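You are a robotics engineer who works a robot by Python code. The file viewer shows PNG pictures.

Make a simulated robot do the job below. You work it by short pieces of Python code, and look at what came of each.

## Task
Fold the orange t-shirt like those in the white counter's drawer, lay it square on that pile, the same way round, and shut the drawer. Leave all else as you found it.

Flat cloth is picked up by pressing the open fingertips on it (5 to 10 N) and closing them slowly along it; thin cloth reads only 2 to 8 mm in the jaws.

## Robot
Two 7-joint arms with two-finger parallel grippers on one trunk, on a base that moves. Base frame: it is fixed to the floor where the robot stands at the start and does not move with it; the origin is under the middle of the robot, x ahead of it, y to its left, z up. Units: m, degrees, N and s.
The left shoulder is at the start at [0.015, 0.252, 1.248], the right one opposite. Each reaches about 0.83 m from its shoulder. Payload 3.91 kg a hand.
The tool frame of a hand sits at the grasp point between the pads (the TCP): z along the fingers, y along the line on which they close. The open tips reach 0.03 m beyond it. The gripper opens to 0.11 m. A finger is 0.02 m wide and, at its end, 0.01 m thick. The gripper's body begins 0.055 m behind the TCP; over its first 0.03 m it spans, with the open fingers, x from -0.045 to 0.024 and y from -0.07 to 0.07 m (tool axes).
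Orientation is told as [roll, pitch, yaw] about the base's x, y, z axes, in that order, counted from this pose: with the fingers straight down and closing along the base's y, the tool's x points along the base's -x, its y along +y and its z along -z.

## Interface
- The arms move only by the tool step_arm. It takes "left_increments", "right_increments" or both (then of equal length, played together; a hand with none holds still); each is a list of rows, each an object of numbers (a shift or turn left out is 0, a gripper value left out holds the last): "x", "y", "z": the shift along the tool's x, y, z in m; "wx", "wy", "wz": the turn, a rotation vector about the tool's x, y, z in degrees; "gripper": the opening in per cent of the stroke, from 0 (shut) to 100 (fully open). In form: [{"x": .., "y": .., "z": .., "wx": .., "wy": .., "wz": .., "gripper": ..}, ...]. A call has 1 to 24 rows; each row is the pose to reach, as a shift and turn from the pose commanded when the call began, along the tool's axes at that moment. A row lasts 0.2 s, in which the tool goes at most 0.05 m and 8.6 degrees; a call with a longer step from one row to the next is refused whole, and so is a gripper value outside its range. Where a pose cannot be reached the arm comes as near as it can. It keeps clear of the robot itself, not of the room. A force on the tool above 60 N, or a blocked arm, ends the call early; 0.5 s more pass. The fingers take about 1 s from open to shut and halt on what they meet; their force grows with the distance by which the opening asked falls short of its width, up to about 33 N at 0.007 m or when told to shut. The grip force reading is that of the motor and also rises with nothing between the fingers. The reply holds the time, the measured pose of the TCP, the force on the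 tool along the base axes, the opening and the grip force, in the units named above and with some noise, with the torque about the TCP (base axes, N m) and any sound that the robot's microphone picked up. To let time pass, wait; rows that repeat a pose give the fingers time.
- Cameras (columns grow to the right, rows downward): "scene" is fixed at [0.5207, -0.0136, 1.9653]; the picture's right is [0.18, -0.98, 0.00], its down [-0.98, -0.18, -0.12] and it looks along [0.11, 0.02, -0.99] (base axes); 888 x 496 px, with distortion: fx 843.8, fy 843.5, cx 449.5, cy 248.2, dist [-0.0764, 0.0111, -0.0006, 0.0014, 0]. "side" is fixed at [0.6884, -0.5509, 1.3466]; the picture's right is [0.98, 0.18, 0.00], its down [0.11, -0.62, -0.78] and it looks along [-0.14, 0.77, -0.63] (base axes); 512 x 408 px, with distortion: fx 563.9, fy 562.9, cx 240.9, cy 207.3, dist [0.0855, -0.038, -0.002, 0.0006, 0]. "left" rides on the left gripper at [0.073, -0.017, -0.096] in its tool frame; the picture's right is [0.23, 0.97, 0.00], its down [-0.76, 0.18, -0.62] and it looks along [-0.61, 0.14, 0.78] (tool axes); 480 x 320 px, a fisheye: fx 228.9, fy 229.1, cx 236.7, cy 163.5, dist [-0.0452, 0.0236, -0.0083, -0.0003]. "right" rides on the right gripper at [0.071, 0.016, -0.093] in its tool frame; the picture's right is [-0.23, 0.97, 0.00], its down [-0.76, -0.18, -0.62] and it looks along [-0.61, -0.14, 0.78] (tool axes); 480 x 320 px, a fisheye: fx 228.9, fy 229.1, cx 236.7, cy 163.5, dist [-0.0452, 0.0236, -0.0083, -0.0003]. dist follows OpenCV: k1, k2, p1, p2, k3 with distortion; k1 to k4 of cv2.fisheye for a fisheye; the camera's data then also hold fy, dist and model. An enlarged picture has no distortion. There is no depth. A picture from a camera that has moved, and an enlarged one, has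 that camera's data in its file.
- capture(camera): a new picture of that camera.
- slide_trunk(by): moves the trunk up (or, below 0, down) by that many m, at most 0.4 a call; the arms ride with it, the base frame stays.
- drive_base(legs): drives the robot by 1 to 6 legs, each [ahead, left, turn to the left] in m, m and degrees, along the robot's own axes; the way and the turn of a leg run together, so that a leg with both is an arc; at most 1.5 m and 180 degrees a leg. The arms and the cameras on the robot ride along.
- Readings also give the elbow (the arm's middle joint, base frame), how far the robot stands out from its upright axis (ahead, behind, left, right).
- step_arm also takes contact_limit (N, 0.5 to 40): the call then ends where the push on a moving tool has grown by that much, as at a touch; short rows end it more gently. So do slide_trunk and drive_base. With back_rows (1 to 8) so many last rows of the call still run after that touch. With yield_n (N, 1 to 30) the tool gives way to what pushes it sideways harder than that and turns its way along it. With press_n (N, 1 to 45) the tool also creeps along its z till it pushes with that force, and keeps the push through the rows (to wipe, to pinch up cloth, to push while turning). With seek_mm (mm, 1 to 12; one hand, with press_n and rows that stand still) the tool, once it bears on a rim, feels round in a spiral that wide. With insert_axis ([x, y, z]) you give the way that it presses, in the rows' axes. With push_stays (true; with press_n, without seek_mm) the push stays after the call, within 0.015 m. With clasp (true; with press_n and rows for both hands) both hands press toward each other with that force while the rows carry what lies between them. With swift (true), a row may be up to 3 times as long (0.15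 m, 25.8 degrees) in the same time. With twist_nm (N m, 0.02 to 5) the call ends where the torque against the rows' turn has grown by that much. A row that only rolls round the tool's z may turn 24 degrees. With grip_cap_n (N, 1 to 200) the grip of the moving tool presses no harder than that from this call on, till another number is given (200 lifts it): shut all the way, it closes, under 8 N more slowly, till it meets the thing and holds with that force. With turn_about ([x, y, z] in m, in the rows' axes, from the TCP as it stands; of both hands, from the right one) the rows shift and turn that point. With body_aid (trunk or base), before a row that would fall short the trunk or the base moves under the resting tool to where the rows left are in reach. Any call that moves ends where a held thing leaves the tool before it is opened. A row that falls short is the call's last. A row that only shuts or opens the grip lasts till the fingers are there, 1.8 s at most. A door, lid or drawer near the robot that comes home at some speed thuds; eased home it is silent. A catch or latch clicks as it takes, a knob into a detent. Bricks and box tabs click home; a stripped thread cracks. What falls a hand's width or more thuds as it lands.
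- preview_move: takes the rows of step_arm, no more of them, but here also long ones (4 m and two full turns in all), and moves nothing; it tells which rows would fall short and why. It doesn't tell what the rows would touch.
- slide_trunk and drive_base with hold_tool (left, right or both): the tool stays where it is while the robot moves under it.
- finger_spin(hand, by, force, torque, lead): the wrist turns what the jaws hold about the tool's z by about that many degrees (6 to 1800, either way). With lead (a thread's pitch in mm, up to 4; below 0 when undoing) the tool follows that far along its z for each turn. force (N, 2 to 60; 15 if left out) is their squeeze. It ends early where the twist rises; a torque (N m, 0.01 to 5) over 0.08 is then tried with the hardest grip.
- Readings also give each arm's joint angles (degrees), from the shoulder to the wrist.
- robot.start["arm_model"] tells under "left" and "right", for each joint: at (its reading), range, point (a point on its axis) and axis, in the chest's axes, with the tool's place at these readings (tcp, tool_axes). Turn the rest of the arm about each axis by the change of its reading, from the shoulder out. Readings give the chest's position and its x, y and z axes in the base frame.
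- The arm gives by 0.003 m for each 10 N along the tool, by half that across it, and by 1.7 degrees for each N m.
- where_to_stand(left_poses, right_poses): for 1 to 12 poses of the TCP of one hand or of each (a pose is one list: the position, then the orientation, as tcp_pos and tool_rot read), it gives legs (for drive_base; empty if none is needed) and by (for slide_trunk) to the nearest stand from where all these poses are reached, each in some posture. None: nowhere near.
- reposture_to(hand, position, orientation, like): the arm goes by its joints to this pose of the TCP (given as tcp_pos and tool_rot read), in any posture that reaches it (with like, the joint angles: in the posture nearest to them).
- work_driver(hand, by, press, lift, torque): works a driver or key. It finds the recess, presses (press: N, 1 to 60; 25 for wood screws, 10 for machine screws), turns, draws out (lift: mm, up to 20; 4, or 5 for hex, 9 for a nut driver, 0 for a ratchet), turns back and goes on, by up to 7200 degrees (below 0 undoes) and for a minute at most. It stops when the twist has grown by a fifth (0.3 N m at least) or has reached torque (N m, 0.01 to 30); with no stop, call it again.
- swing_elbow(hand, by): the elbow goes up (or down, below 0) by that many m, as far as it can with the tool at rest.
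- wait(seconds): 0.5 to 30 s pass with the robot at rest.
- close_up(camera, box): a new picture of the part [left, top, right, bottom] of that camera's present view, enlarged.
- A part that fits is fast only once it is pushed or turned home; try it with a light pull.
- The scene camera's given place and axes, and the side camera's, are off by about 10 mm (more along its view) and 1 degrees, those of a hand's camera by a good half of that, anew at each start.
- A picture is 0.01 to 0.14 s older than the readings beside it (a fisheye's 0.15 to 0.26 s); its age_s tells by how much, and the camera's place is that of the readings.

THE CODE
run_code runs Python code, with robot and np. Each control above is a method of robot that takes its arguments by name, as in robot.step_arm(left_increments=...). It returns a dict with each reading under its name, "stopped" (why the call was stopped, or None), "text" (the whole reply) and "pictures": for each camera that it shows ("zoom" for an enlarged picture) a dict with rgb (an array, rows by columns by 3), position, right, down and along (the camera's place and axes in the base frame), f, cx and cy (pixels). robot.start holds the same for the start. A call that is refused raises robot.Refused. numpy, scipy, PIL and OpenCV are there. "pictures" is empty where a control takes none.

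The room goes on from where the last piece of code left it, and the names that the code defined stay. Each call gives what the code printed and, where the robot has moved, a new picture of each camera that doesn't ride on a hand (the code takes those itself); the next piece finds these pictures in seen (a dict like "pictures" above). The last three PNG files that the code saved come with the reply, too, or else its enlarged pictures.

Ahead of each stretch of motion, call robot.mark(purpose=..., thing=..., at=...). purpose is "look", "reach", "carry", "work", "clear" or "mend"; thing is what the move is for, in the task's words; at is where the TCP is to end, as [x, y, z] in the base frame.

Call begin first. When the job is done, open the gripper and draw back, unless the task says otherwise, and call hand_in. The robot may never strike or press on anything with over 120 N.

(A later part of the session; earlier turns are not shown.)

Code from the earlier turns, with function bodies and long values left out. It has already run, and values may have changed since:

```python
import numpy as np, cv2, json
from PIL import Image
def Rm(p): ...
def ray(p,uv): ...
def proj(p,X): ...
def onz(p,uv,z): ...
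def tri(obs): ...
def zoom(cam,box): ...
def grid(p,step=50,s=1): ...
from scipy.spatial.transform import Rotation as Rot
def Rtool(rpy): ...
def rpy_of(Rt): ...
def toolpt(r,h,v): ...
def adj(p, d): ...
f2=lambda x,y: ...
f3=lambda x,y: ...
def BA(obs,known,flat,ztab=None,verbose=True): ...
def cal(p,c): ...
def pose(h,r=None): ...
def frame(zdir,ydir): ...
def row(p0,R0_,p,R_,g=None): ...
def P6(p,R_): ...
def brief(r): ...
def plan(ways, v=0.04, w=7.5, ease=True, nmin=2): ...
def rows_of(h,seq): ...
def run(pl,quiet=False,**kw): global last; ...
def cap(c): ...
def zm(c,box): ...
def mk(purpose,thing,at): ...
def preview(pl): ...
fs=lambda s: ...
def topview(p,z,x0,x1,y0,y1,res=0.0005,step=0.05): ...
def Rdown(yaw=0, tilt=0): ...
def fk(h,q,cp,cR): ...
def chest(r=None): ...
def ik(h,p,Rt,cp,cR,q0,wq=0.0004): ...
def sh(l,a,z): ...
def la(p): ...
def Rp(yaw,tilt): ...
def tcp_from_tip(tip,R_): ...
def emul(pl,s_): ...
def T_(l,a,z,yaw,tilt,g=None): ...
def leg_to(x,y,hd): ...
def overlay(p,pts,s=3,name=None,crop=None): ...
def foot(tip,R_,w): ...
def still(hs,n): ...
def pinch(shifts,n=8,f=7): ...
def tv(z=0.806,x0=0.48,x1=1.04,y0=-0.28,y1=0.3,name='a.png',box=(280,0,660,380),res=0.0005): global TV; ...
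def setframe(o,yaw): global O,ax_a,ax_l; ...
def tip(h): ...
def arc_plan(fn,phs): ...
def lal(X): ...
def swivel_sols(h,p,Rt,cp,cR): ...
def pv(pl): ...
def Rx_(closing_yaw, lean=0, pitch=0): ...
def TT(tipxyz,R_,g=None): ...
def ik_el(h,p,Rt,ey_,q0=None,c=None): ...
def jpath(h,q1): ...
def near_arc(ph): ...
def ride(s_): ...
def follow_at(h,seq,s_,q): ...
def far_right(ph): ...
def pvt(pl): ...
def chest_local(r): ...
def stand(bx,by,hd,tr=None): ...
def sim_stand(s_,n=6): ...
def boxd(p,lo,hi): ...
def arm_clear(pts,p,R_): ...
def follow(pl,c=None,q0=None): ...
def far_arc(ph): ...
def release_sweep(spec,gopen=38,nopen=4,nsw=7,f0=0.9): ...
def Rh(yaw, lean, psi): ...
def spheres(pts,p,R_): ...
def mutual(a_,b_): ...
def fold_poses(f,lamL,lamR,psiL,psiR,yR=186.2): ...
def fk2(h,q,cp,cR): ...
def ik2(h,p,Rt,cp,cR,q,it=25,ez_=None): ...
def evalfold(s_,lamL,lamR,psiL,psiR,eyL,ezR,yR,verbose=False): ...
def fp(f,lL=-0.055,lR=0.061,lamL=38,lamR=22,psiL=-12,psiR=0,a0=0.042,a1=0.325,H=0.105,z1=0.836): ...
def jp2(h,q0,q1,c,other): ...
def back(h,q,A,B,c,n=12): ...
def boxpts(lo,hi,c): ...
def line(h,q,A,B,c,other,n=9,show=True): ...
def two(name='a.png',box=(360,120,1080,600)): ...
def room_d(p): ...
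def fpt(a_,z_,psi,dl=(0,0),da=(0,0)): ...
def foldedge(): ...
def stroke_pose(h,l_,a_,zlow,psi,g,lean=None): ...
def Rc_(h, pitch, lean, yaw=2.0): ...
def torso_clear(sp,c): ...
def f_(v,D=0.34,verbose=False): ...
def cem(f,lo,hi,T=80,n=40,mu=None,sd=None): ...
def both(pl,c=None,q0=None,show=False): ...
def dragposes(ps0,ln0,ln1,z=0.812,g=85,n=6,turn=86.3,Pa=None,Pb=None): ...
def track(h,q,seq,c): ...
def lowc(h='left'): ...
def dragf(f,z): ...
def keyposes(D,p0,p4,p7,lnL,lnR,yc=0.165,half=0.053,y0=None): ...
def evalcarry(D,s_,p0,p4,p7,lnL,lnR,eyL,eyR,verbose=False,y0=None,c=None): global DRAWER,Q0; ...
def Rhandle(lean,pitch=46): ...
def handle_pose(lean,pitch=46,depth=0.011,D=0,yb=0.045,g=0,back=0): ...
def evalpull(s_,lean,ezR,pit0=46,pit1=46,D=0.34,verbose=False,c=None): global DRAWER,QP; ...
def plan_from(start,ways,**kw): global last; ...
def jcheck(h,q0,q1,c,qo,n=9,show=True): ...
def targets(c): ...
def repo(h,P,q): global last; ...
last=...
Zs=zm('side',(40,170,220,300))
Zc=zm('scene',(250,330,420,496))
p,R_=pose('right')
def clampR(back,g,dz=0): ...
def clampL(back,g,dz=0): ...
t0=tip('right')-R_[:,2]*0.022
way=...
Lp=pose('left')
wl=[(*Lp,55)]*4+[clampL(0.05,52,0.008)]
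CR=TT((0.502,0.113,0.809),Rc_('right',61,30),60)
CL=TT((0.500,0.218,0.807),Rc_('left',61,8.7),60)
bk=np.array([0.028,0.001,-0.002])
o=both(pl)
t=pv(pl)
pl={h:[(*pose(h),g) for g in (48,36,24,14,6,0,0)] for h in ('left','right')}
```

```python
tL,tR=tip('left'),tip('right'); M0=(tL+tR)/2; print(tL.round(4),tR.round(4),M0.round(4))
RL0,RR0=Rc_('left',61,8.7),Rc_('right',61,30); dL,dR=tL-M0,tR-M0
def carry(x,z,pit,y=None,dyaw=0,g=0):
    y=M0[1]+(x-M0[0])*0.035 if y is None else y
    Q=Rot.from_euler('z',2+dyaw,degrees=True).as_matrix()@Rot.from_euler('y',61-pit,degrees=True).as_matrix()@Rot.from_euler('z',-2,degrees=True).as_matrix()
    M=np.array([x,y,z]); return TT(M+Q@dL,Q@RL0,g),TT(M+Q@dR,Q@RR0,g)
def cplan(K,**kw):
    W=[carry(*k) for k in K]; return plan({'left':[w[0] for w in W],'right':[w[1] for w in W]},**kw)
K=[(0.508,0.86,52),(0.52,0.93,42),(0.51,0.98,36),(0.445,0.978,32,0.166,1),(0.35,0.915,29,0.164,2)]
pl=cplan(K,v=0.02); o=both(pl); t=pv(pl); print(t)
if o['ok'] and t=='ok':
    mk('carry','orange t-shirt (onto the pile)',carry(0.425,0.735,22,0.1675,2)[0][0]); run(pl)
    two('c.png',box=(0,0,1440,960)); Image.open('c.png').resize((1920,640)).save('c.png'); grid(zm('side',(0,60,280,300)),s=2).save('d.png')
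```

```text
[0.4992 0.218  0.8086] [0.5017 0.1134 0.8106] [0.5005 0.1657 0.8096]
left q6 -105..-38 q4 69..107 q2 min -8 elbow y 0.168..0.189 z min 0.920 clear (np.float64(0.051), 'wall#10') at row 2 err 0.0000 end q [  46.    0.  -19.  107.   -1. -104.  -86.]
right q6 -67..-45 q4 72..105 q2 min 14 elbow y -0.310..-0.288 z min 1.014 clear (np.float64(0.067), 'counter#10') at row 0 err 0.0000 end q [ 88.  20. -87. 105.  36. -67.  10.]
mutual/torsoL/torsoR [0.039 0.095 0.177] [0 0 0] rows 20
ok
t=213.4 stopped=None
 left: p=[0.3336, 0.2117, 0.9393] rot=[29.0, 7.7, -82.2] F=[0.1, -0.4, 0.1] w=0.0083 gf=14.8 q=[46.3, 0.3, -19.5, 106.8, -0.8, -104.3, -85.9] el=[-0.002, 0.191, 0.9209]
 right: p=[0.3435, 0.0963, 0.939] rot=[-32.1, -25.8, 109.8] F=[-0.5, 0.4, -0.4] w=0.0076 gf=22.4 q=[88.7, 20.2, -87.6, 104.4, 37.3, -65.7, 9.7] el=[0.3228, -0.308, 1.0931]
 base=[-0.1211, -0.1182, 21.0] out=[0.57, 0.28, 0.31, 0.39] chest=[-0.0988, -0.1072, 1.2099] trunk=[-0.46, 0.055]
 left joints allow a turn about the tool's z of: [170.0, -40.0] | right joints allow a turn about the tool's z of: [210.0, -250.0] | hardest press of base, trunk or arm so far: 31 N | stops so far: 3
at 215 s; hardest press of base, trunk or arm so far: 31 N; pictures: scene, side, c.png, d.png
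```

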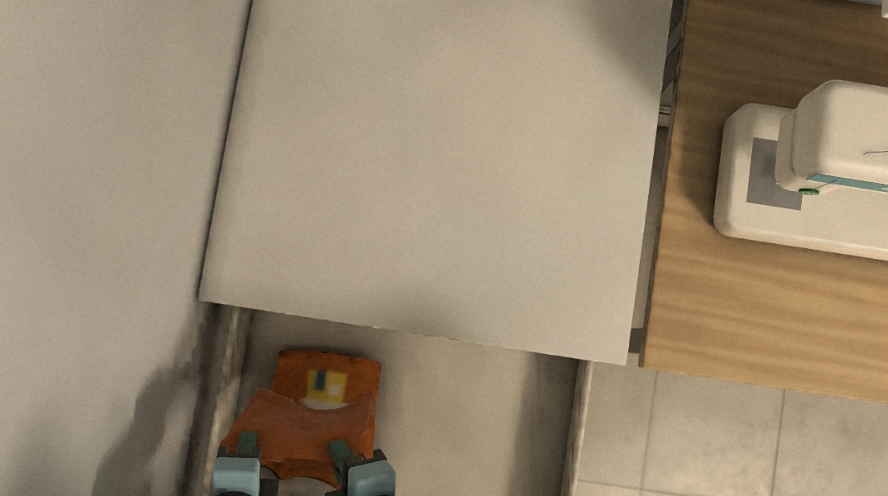

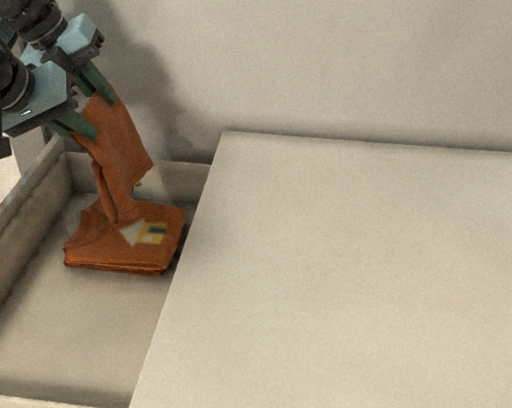

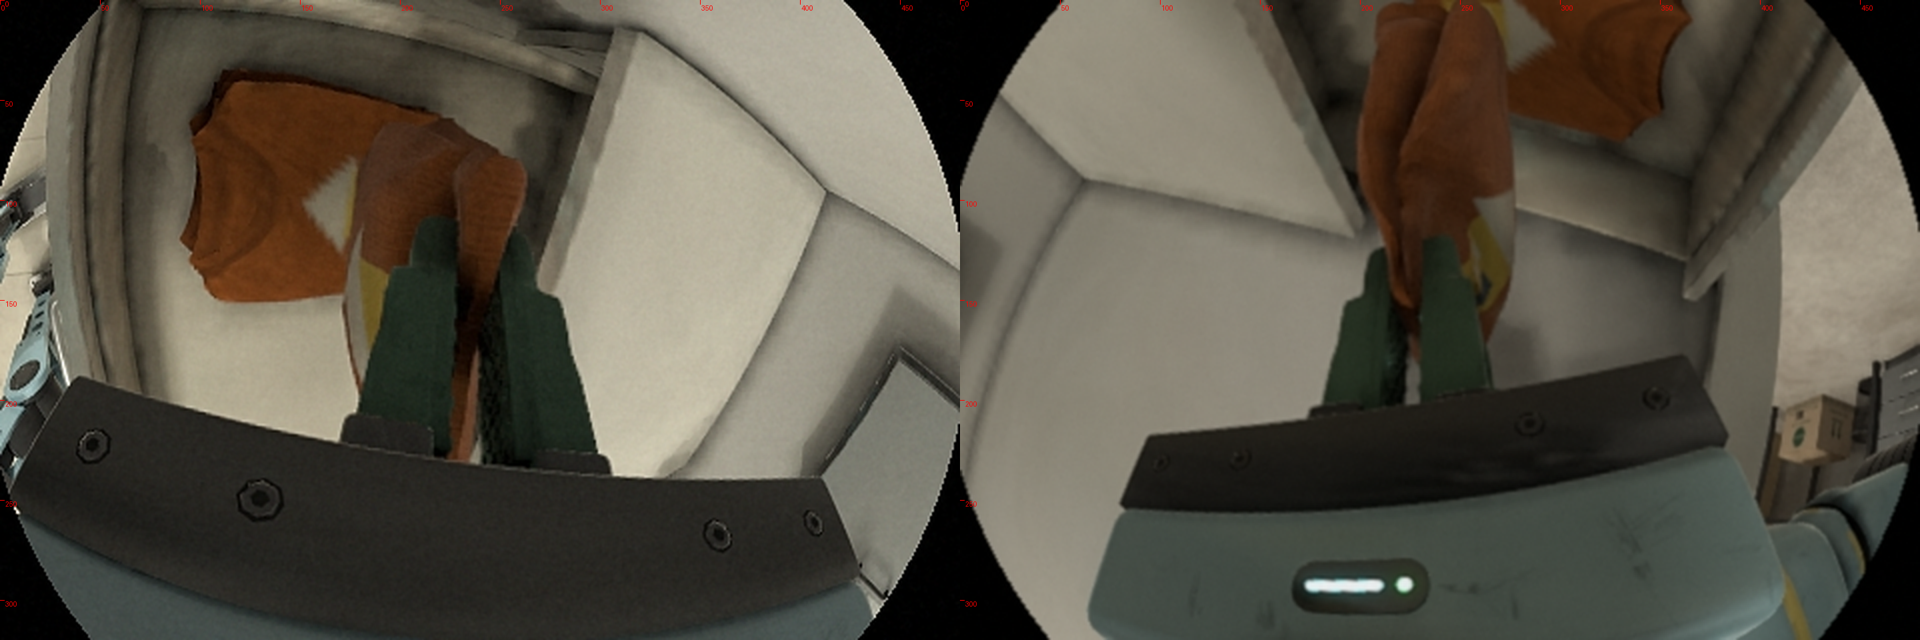

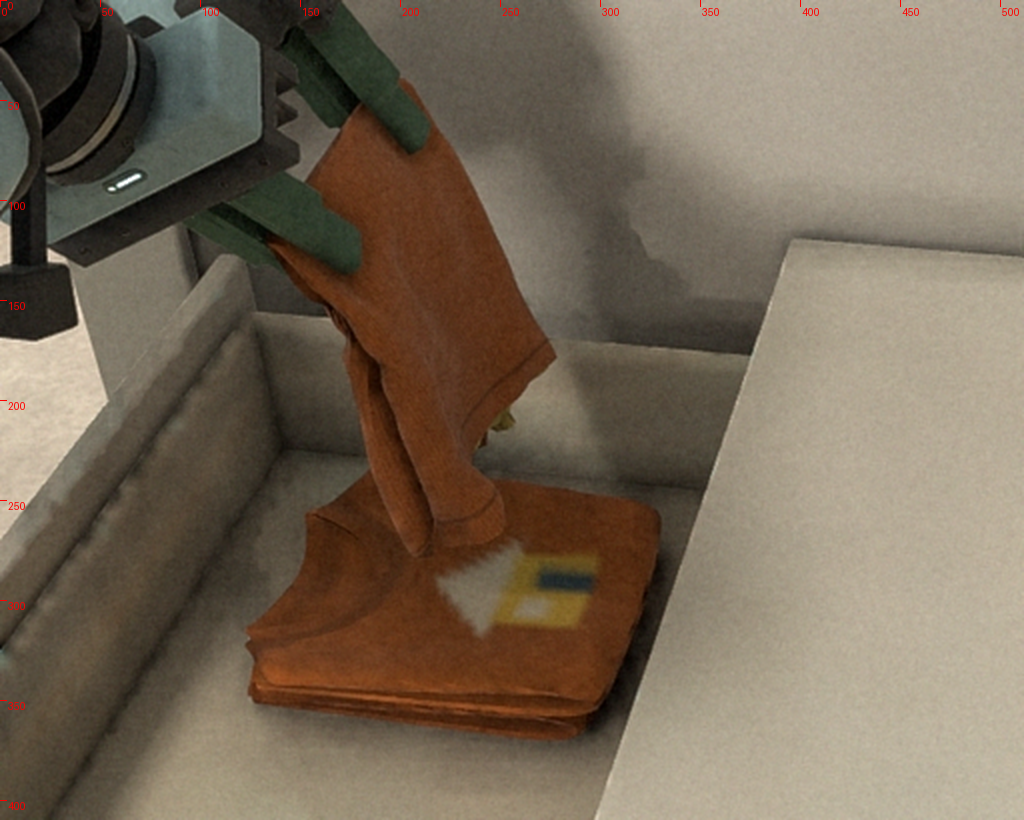

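```python
Zs=zm('side',(60,130,190,240)); Zc=zm('scene',(210,370,400,496)); Rr=cap('right'); L=cap('left')
grid(Zs,s=2).save('a.png'); grid(Zc,s=2).save('b.png')
Zr=zm('right',(160,0,320,130)); Zl=zm('left',(150,40,300,170))
W=Image.new('RGB',(1920,960)); W.paste(grid(Zl,s=2),(0,0)); W.paste(grid(Zr,s=2),(960,0)); W.save('c.png')
```

```text
at 215 s; hardest press of base, trunk or arm so far: 31 N; pictures: a.png, b.png, c.png
```

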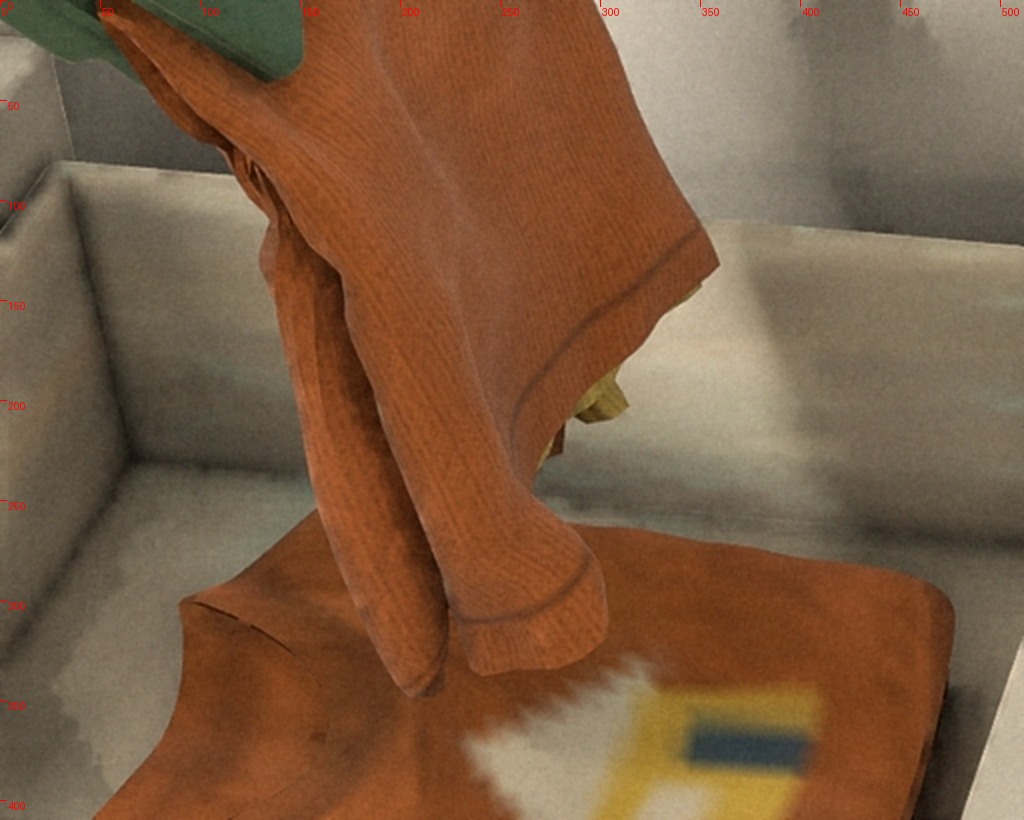

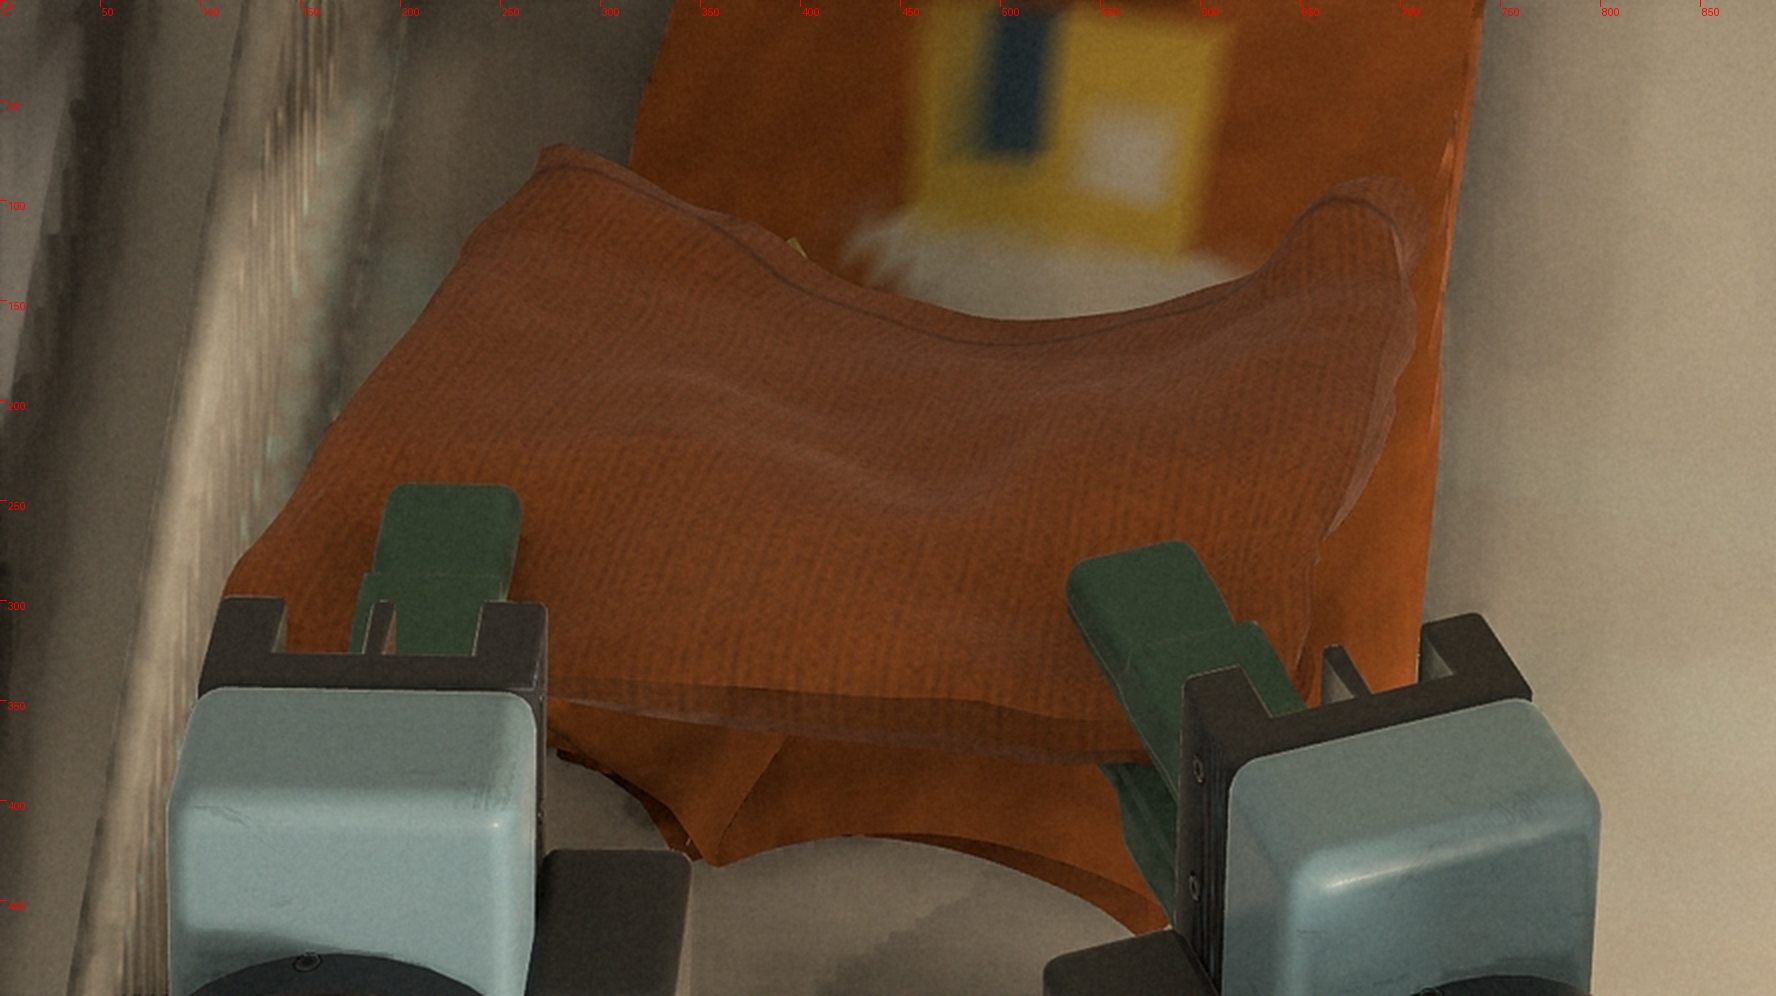

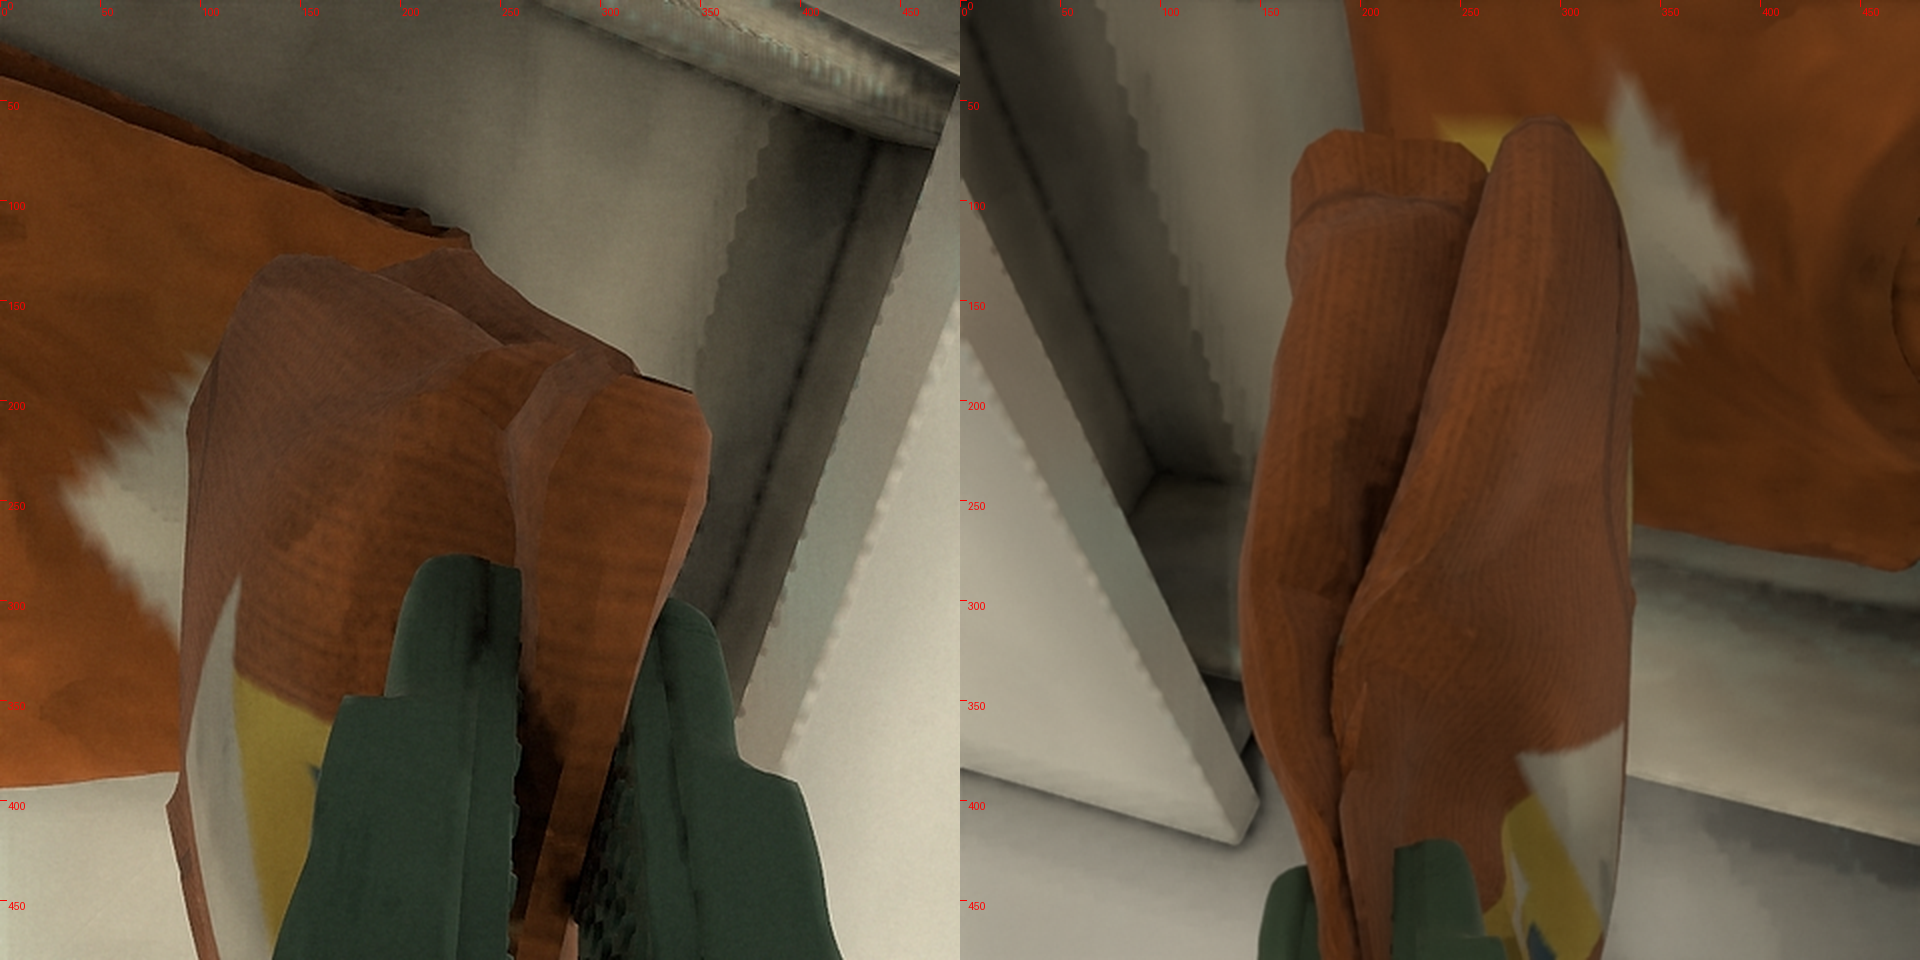

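```python
print('hem far corner',tri([(Zs,(359,132)),(Zc,(275,73)),(Zl,(226,124))]))
print('hem near front',tri([(Zs,(303,312)),(Zc,(690,89))]),tri([(Zs,(290,328)),(Zr,(185,66))]))
print('near shoulder',tri([(Zs,(208,348)),(Zr,(293,58))]))
print('hem near back',tri([(Zs,(237,335)),(Zr,(252,72))]))
print('flap bit',tri([(Zs,(314,203)),(Zc,(396,120))]))
print('hem mid',(lambda d:Zc['position']+d*(0.785-Zc['position'][2])/d[2])(ray(Zc,(505,160))).round(3))
for x0,p0 in ((0.225,29),(0.215,27),(0.215,24),(0.205,29)):
    K=[(0.28,0.885,p0,0.162,2),(x0+0.012,0.86,p0,0.160,2),(x0,0.835,p0,0.160,2)]
    pl=cplan(K,v=0.02); print(x0,p0); o=both(pl); print(pv(pl))
```

```text
hem far corner (array([0.3992, 0.2444, 0.7747]), array([0.002 , 0.0032, 0.0021]))
hem near front (array([0.422 , 0.0918, 0.7913]), array([0.0011, 0.0011])) (array([0.4164, 0.0928, 0.7815]), array([0.0004, 0.0004]))
near shoulder (array([0.3792, 0.0932, 0.7664]), array([0.0023, 0.0023]))
hem near back (array([0.3924, 0.0948, 0.7741]), array([0.002, 0.002]))
flap bit (array([0.3909, 0.1967, 0.7676]), array([0.0015, 0.0015]))
hem mid [0.384 0.152 0.785]
0.225 29
left q6 -105..-97 q4 109..127 q2 min 1 elbow y 0.186..0.191 z min 0.874 clear (np.float64(0.048), 'wall#10') at row 4 err 0.0000 end q [ 21.   9. -19. 126.  -2. -97. -84.]
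right q6 -76..-67 q4 106..114 q2 min 13 elbow y -0.307..-0.282 z min 1.023 clear (np.float64(0.094), 'drawerfront#11') at row 8 err 0.0000 end q [ 76.  13. -97. 112.  17. -75.  25.]
mutual/torsoL/torsoR [0.04  0.079 0.132] [4 8 8] rows 9
ok
0.215 27
left q6 -107..-100 q4 108..128 q2 min 1 elbow y 0.187..0.191 z min 0.874 clear (np.float64(0.048), 'wall#10') at row 5 err 0.0000 end q [  20.    9.  -19.  127.   -2. -100.  -84.]
right q6 -77..-66 q4 105..114 q2 min 13 elbow y -0.307..-0.281 z min 1.021 clear (np.float64(0.099), 'drawerfront#11') at row 9 err 0.0000 end q [ 76.  13. -96. 113.  18. -76.  26.]
mutual/torsoL/torsoR [0.04  0.079 0.129] [5 9 9] rows 10
ok
0.215 24
left q6 -110..-103 q4 108..127 q2 min 1 elbow y 0.188..0.191 z min 0.875 clear (np.float64(0.048), 'wall#10') at row 5 err 0.0000 end q [  22.    8.  -19.  126.   -1. -103.  -85.]
right q6 -75..-66 q4 105..114 q2 min 14 elbow y -0.307..-0.284 z min 1.024 clear (np.float64(0.102), 'drawerfront#11') at row 9 err 0.0000 end q [ 77.  14. -95. 112.  22. -74.  25.]
mutual/torsoL/torsoR [0.04  0.08  0.134] [5 9 9] rows 10
ok
0.205 29
left q6 -105..-97 q4 109..130 q2 min 1 elbow y 0.187..0.191 z min 0.873 clear (np.float64(0.048), 'wall#10') at row 4 err 0.0000 end q [ 17.  10. -19. 130.  -2. -97. -84.]
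right q6 -79..-67 q4 105..116 q2 min 12 elbow y -0.307..-0.275 z min 1.017 clear (np.float64(0.101), 'drawerfront#11') at row 9 err 0.0000 end q [ 76.  12. -98. 114.  15. -78.  27.]
mutual/torsoL/torsoR [0.04  0.079 0.12 ] [5 9 9] rows 10
ok
at 215 s; hardest press of base, trunk or arm so far: 31 N; pictures: scene, side
```

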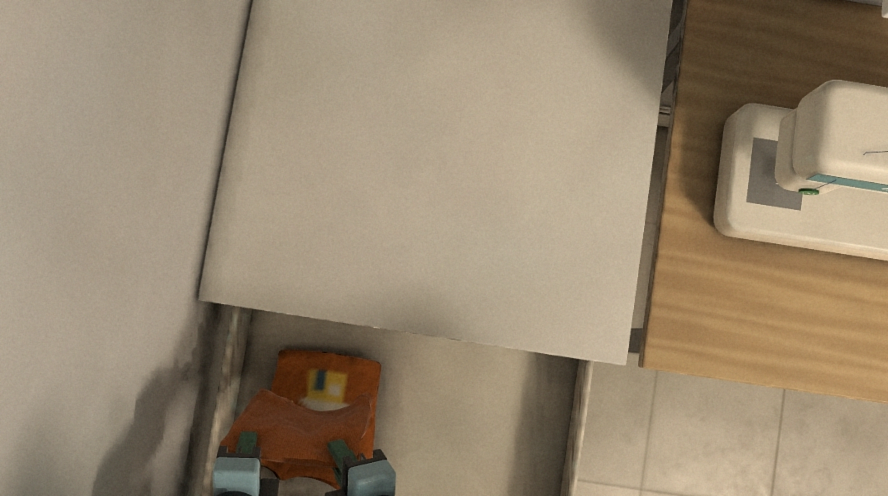

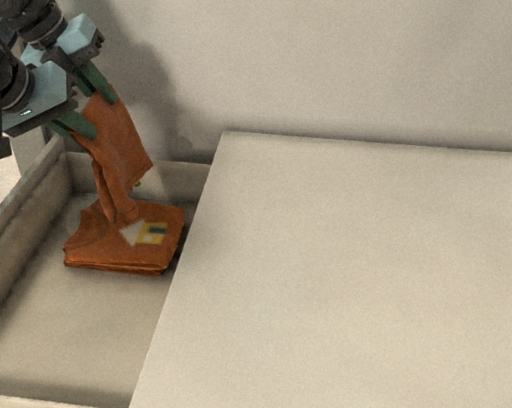

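```python
K=[(0.285,0.89,28,0.162,2),(0.24,0.865,27,0.1605,2),(0.232,0.835,26,0.160,2),(0.262,0.824,25,0.161,2),(0.305,0.810,24,0.163,2)]
pl=cplan(K,v=0.014); o=both(pl); t=pv(pl); print(t)
if o['ok'] and t=='ok':
    run(pl)
    two('c.png',box=(0,0,1440,960)); Image.open('c.png').resize((1920,640)).save('c.png'); grid(zm('side',(20,130,220,300)),s=2).save('d.png')
```

```text
left q6 -106..-95 q4 106..126 q2 min 1 elbow y 0.184..0.191 z min 0.876 clear (np.float64(0.048), 'wall#10') at row 6 err 0.0000 end q [ 34.   4. -21. 106.  -2. -95. -85.]
right q6 -75..-59 q4 100..114 q2 min 15 elbow y -0.307..-0.286 z min 1.026 clear (np.float64(0.074), 'drawerfront#11') at row 16 err 0.0000 end q [ 79.  18. -94. 100.  28. -59.  16.]
mutual/torsoL/torsoR [0.04  0.08  0.139] [ 6 11  9] rows 18
ok
t=219.5 stopped=None
 left: p=[0.2894, 0.2087, 0.8353] rot=[24.4, 7.8, -82.3] F=[-0.2, 0.0, 0.3] w=0.0083 gf=14.6 q=[33.6, 3.1, -20.3, 105.6, -2.3, -94.8, -84.9] el=[-0.07, 0.1819, 0.8889]
 right: p=[0.2999, 0.0949, 0.8344] rot=[-27.2, -27.5, 107.0] F=[-0.6, 0.1, -0.6] w=0.0076 gf=22.6 q=[79.0, 17.7, -94.0, 99.6, 27.8, -58.8, 16.6] el=[0.298, -0.303, 1.039]
 base=[-0.1211, -0.1182, 21.0] out=[0.53, 0.28, 0.32, 0.38] chest=[-0.0989, -0.1074, 1.2101] trunk=[-0.46, 0.055]
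 left joints allow a turn about the tool's z of: [180.0, -40.0] | right joints allow a turn about the tool's z of: [190.0, -250.0] | hardest press of base, trunk or arm so far: 31 N | stops so far: 3
at 220 s; hardest press of base, trunk or arm so far: 31 N; pictures: scene, side, c.png, d.png
```

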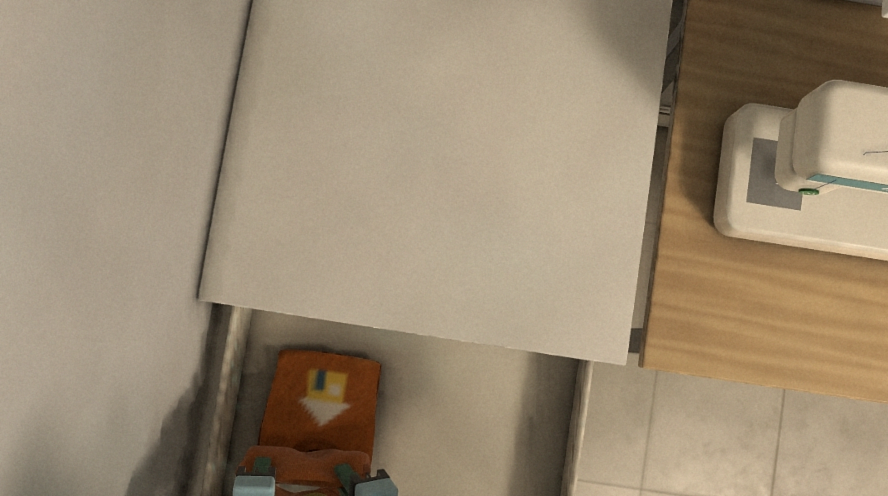

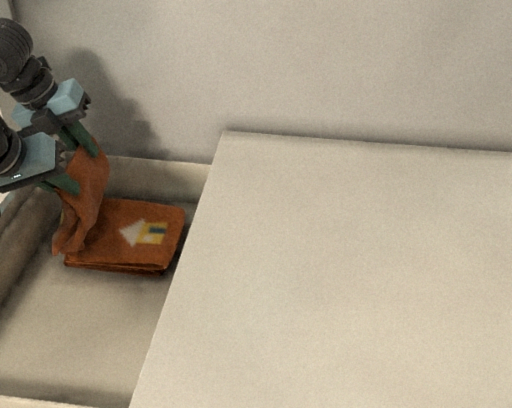

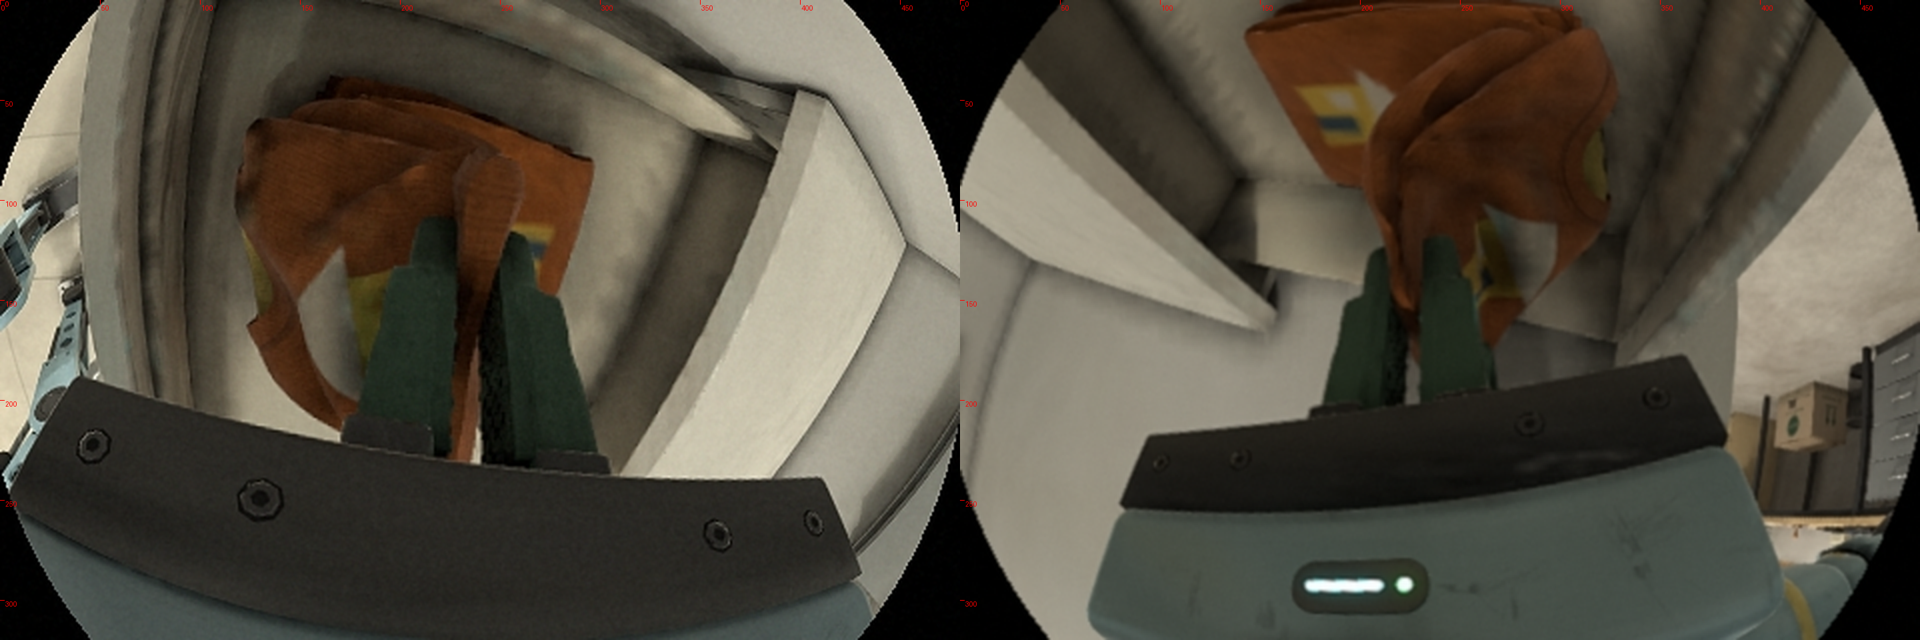

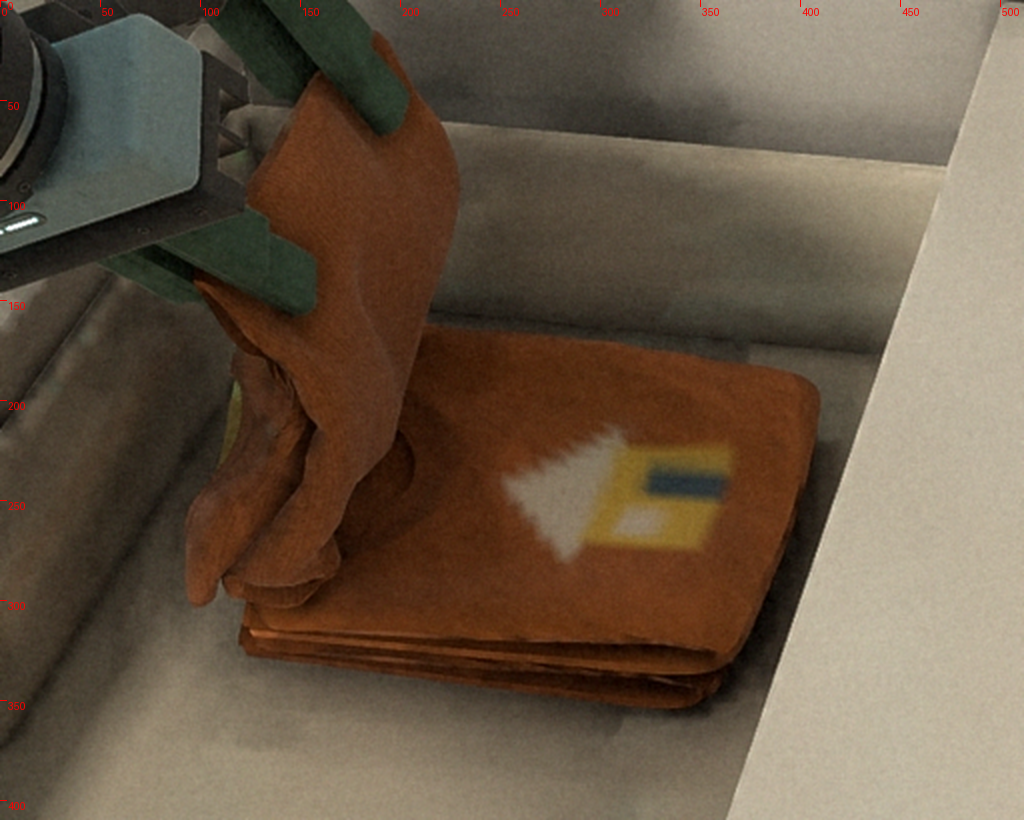

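```python
Zs=zm('side',(40,205,115,275)); grid(Zs,s=2).save('a.png')
Zr=zm('right',(220,0,340,120)); Zl=zm('left',(105,25,235,155))
W=Image.new('RGB',(1920,960)); W.paste(grid(Zl,s=2),(0,0)); W.paste(grid(Zr,s=2),(960,0)); W.save('c.png')
```

```text
at 220 s; hardest press of base, trunk or arm so far: 31 N; pictures: a.png, c.png
```

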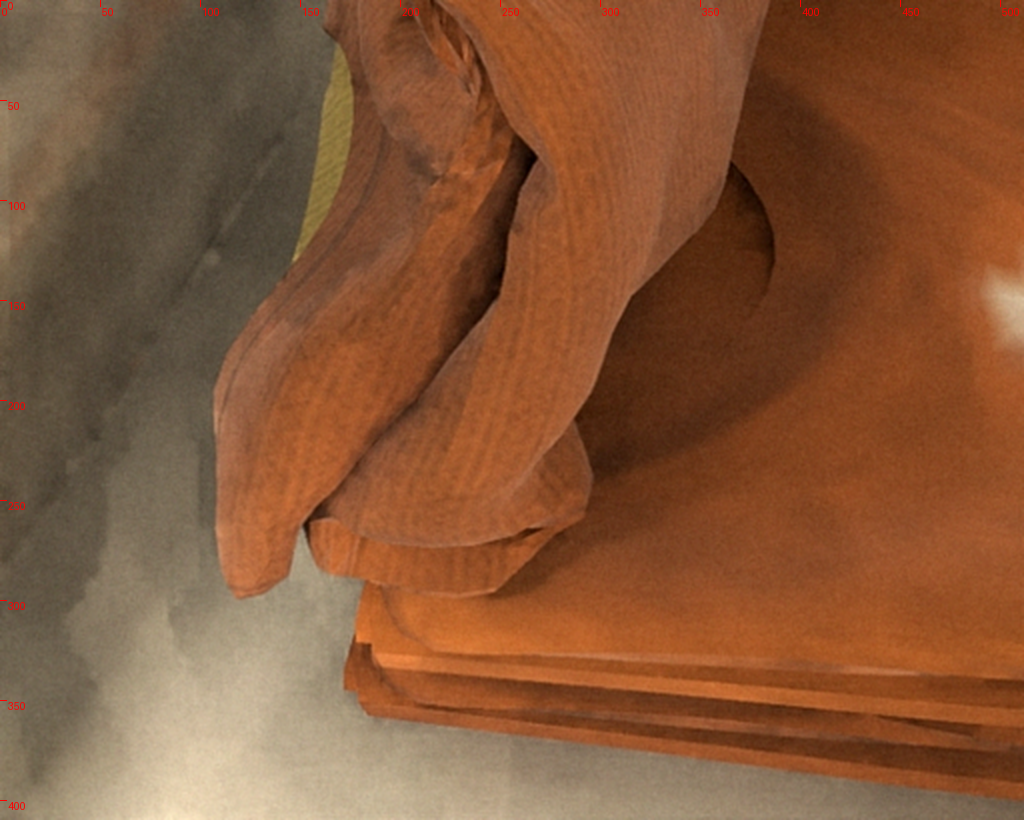

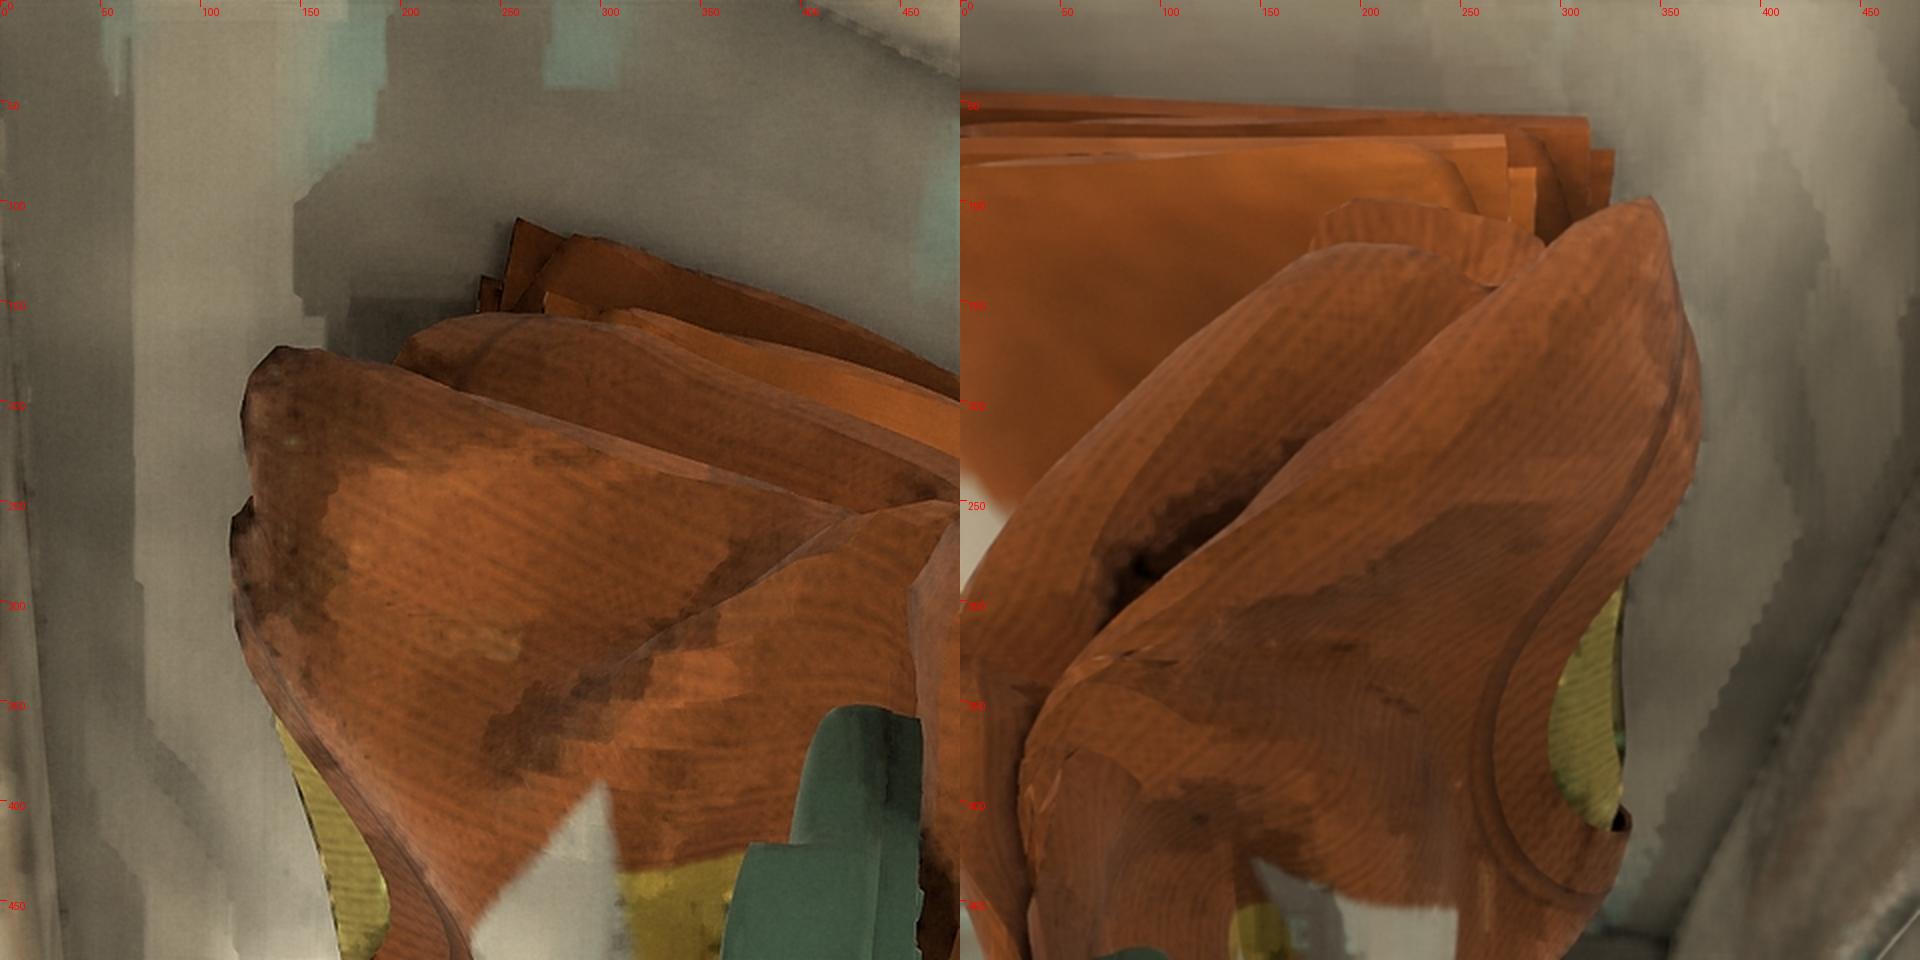

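```python
K=[(0.33,0.808,23,0.164,2),(0.355,0.80,22,0.165,2)]
pl=cplan(K,v=0.012); o=both(pl)
if o['ok']:
    run(pl,quiet=True)
    Zs=zm('side',(40,160,200,290)); grid(Zs,s=2).save('a.png')
    Zr=zm('right',(220,0,400,180)); Zl=zm('left',(70,20,250,200))
    W=Image.new('RGB',(1920,960)); W.paste(grid(Zl,s=2),(0,0)); W.paste(grid(Zr,s=2),(960,0)); W.save('c.png')
```

```text
left q6 -95..-92 q4 92..104 q2 min 0 elbow y 0.181..0.182 z min 0.890 clear (np.float64(0.05), 'wall#10') at row 2 err 0.0000 end q [ 42.   0. -20.  92.  -2. -92. -85.]
right q6 -58..-51 q4 90..99 q2 min 18 elbow y -0.304..-0.302 z min 1.041 clear (np.float64(0.075), 'drawerfront#11') at row 0 err 0.0000 end q [ 81.  18. -93.  90.  37. -51.   9.]
mutual/torsoL/torsoR [0.039 0.085 0.191] [0 0 0] rows 6
at 222 s; hardest press of base, trunk or arm so far: 31 N; pictures: scene, side, a.png, c.png
```

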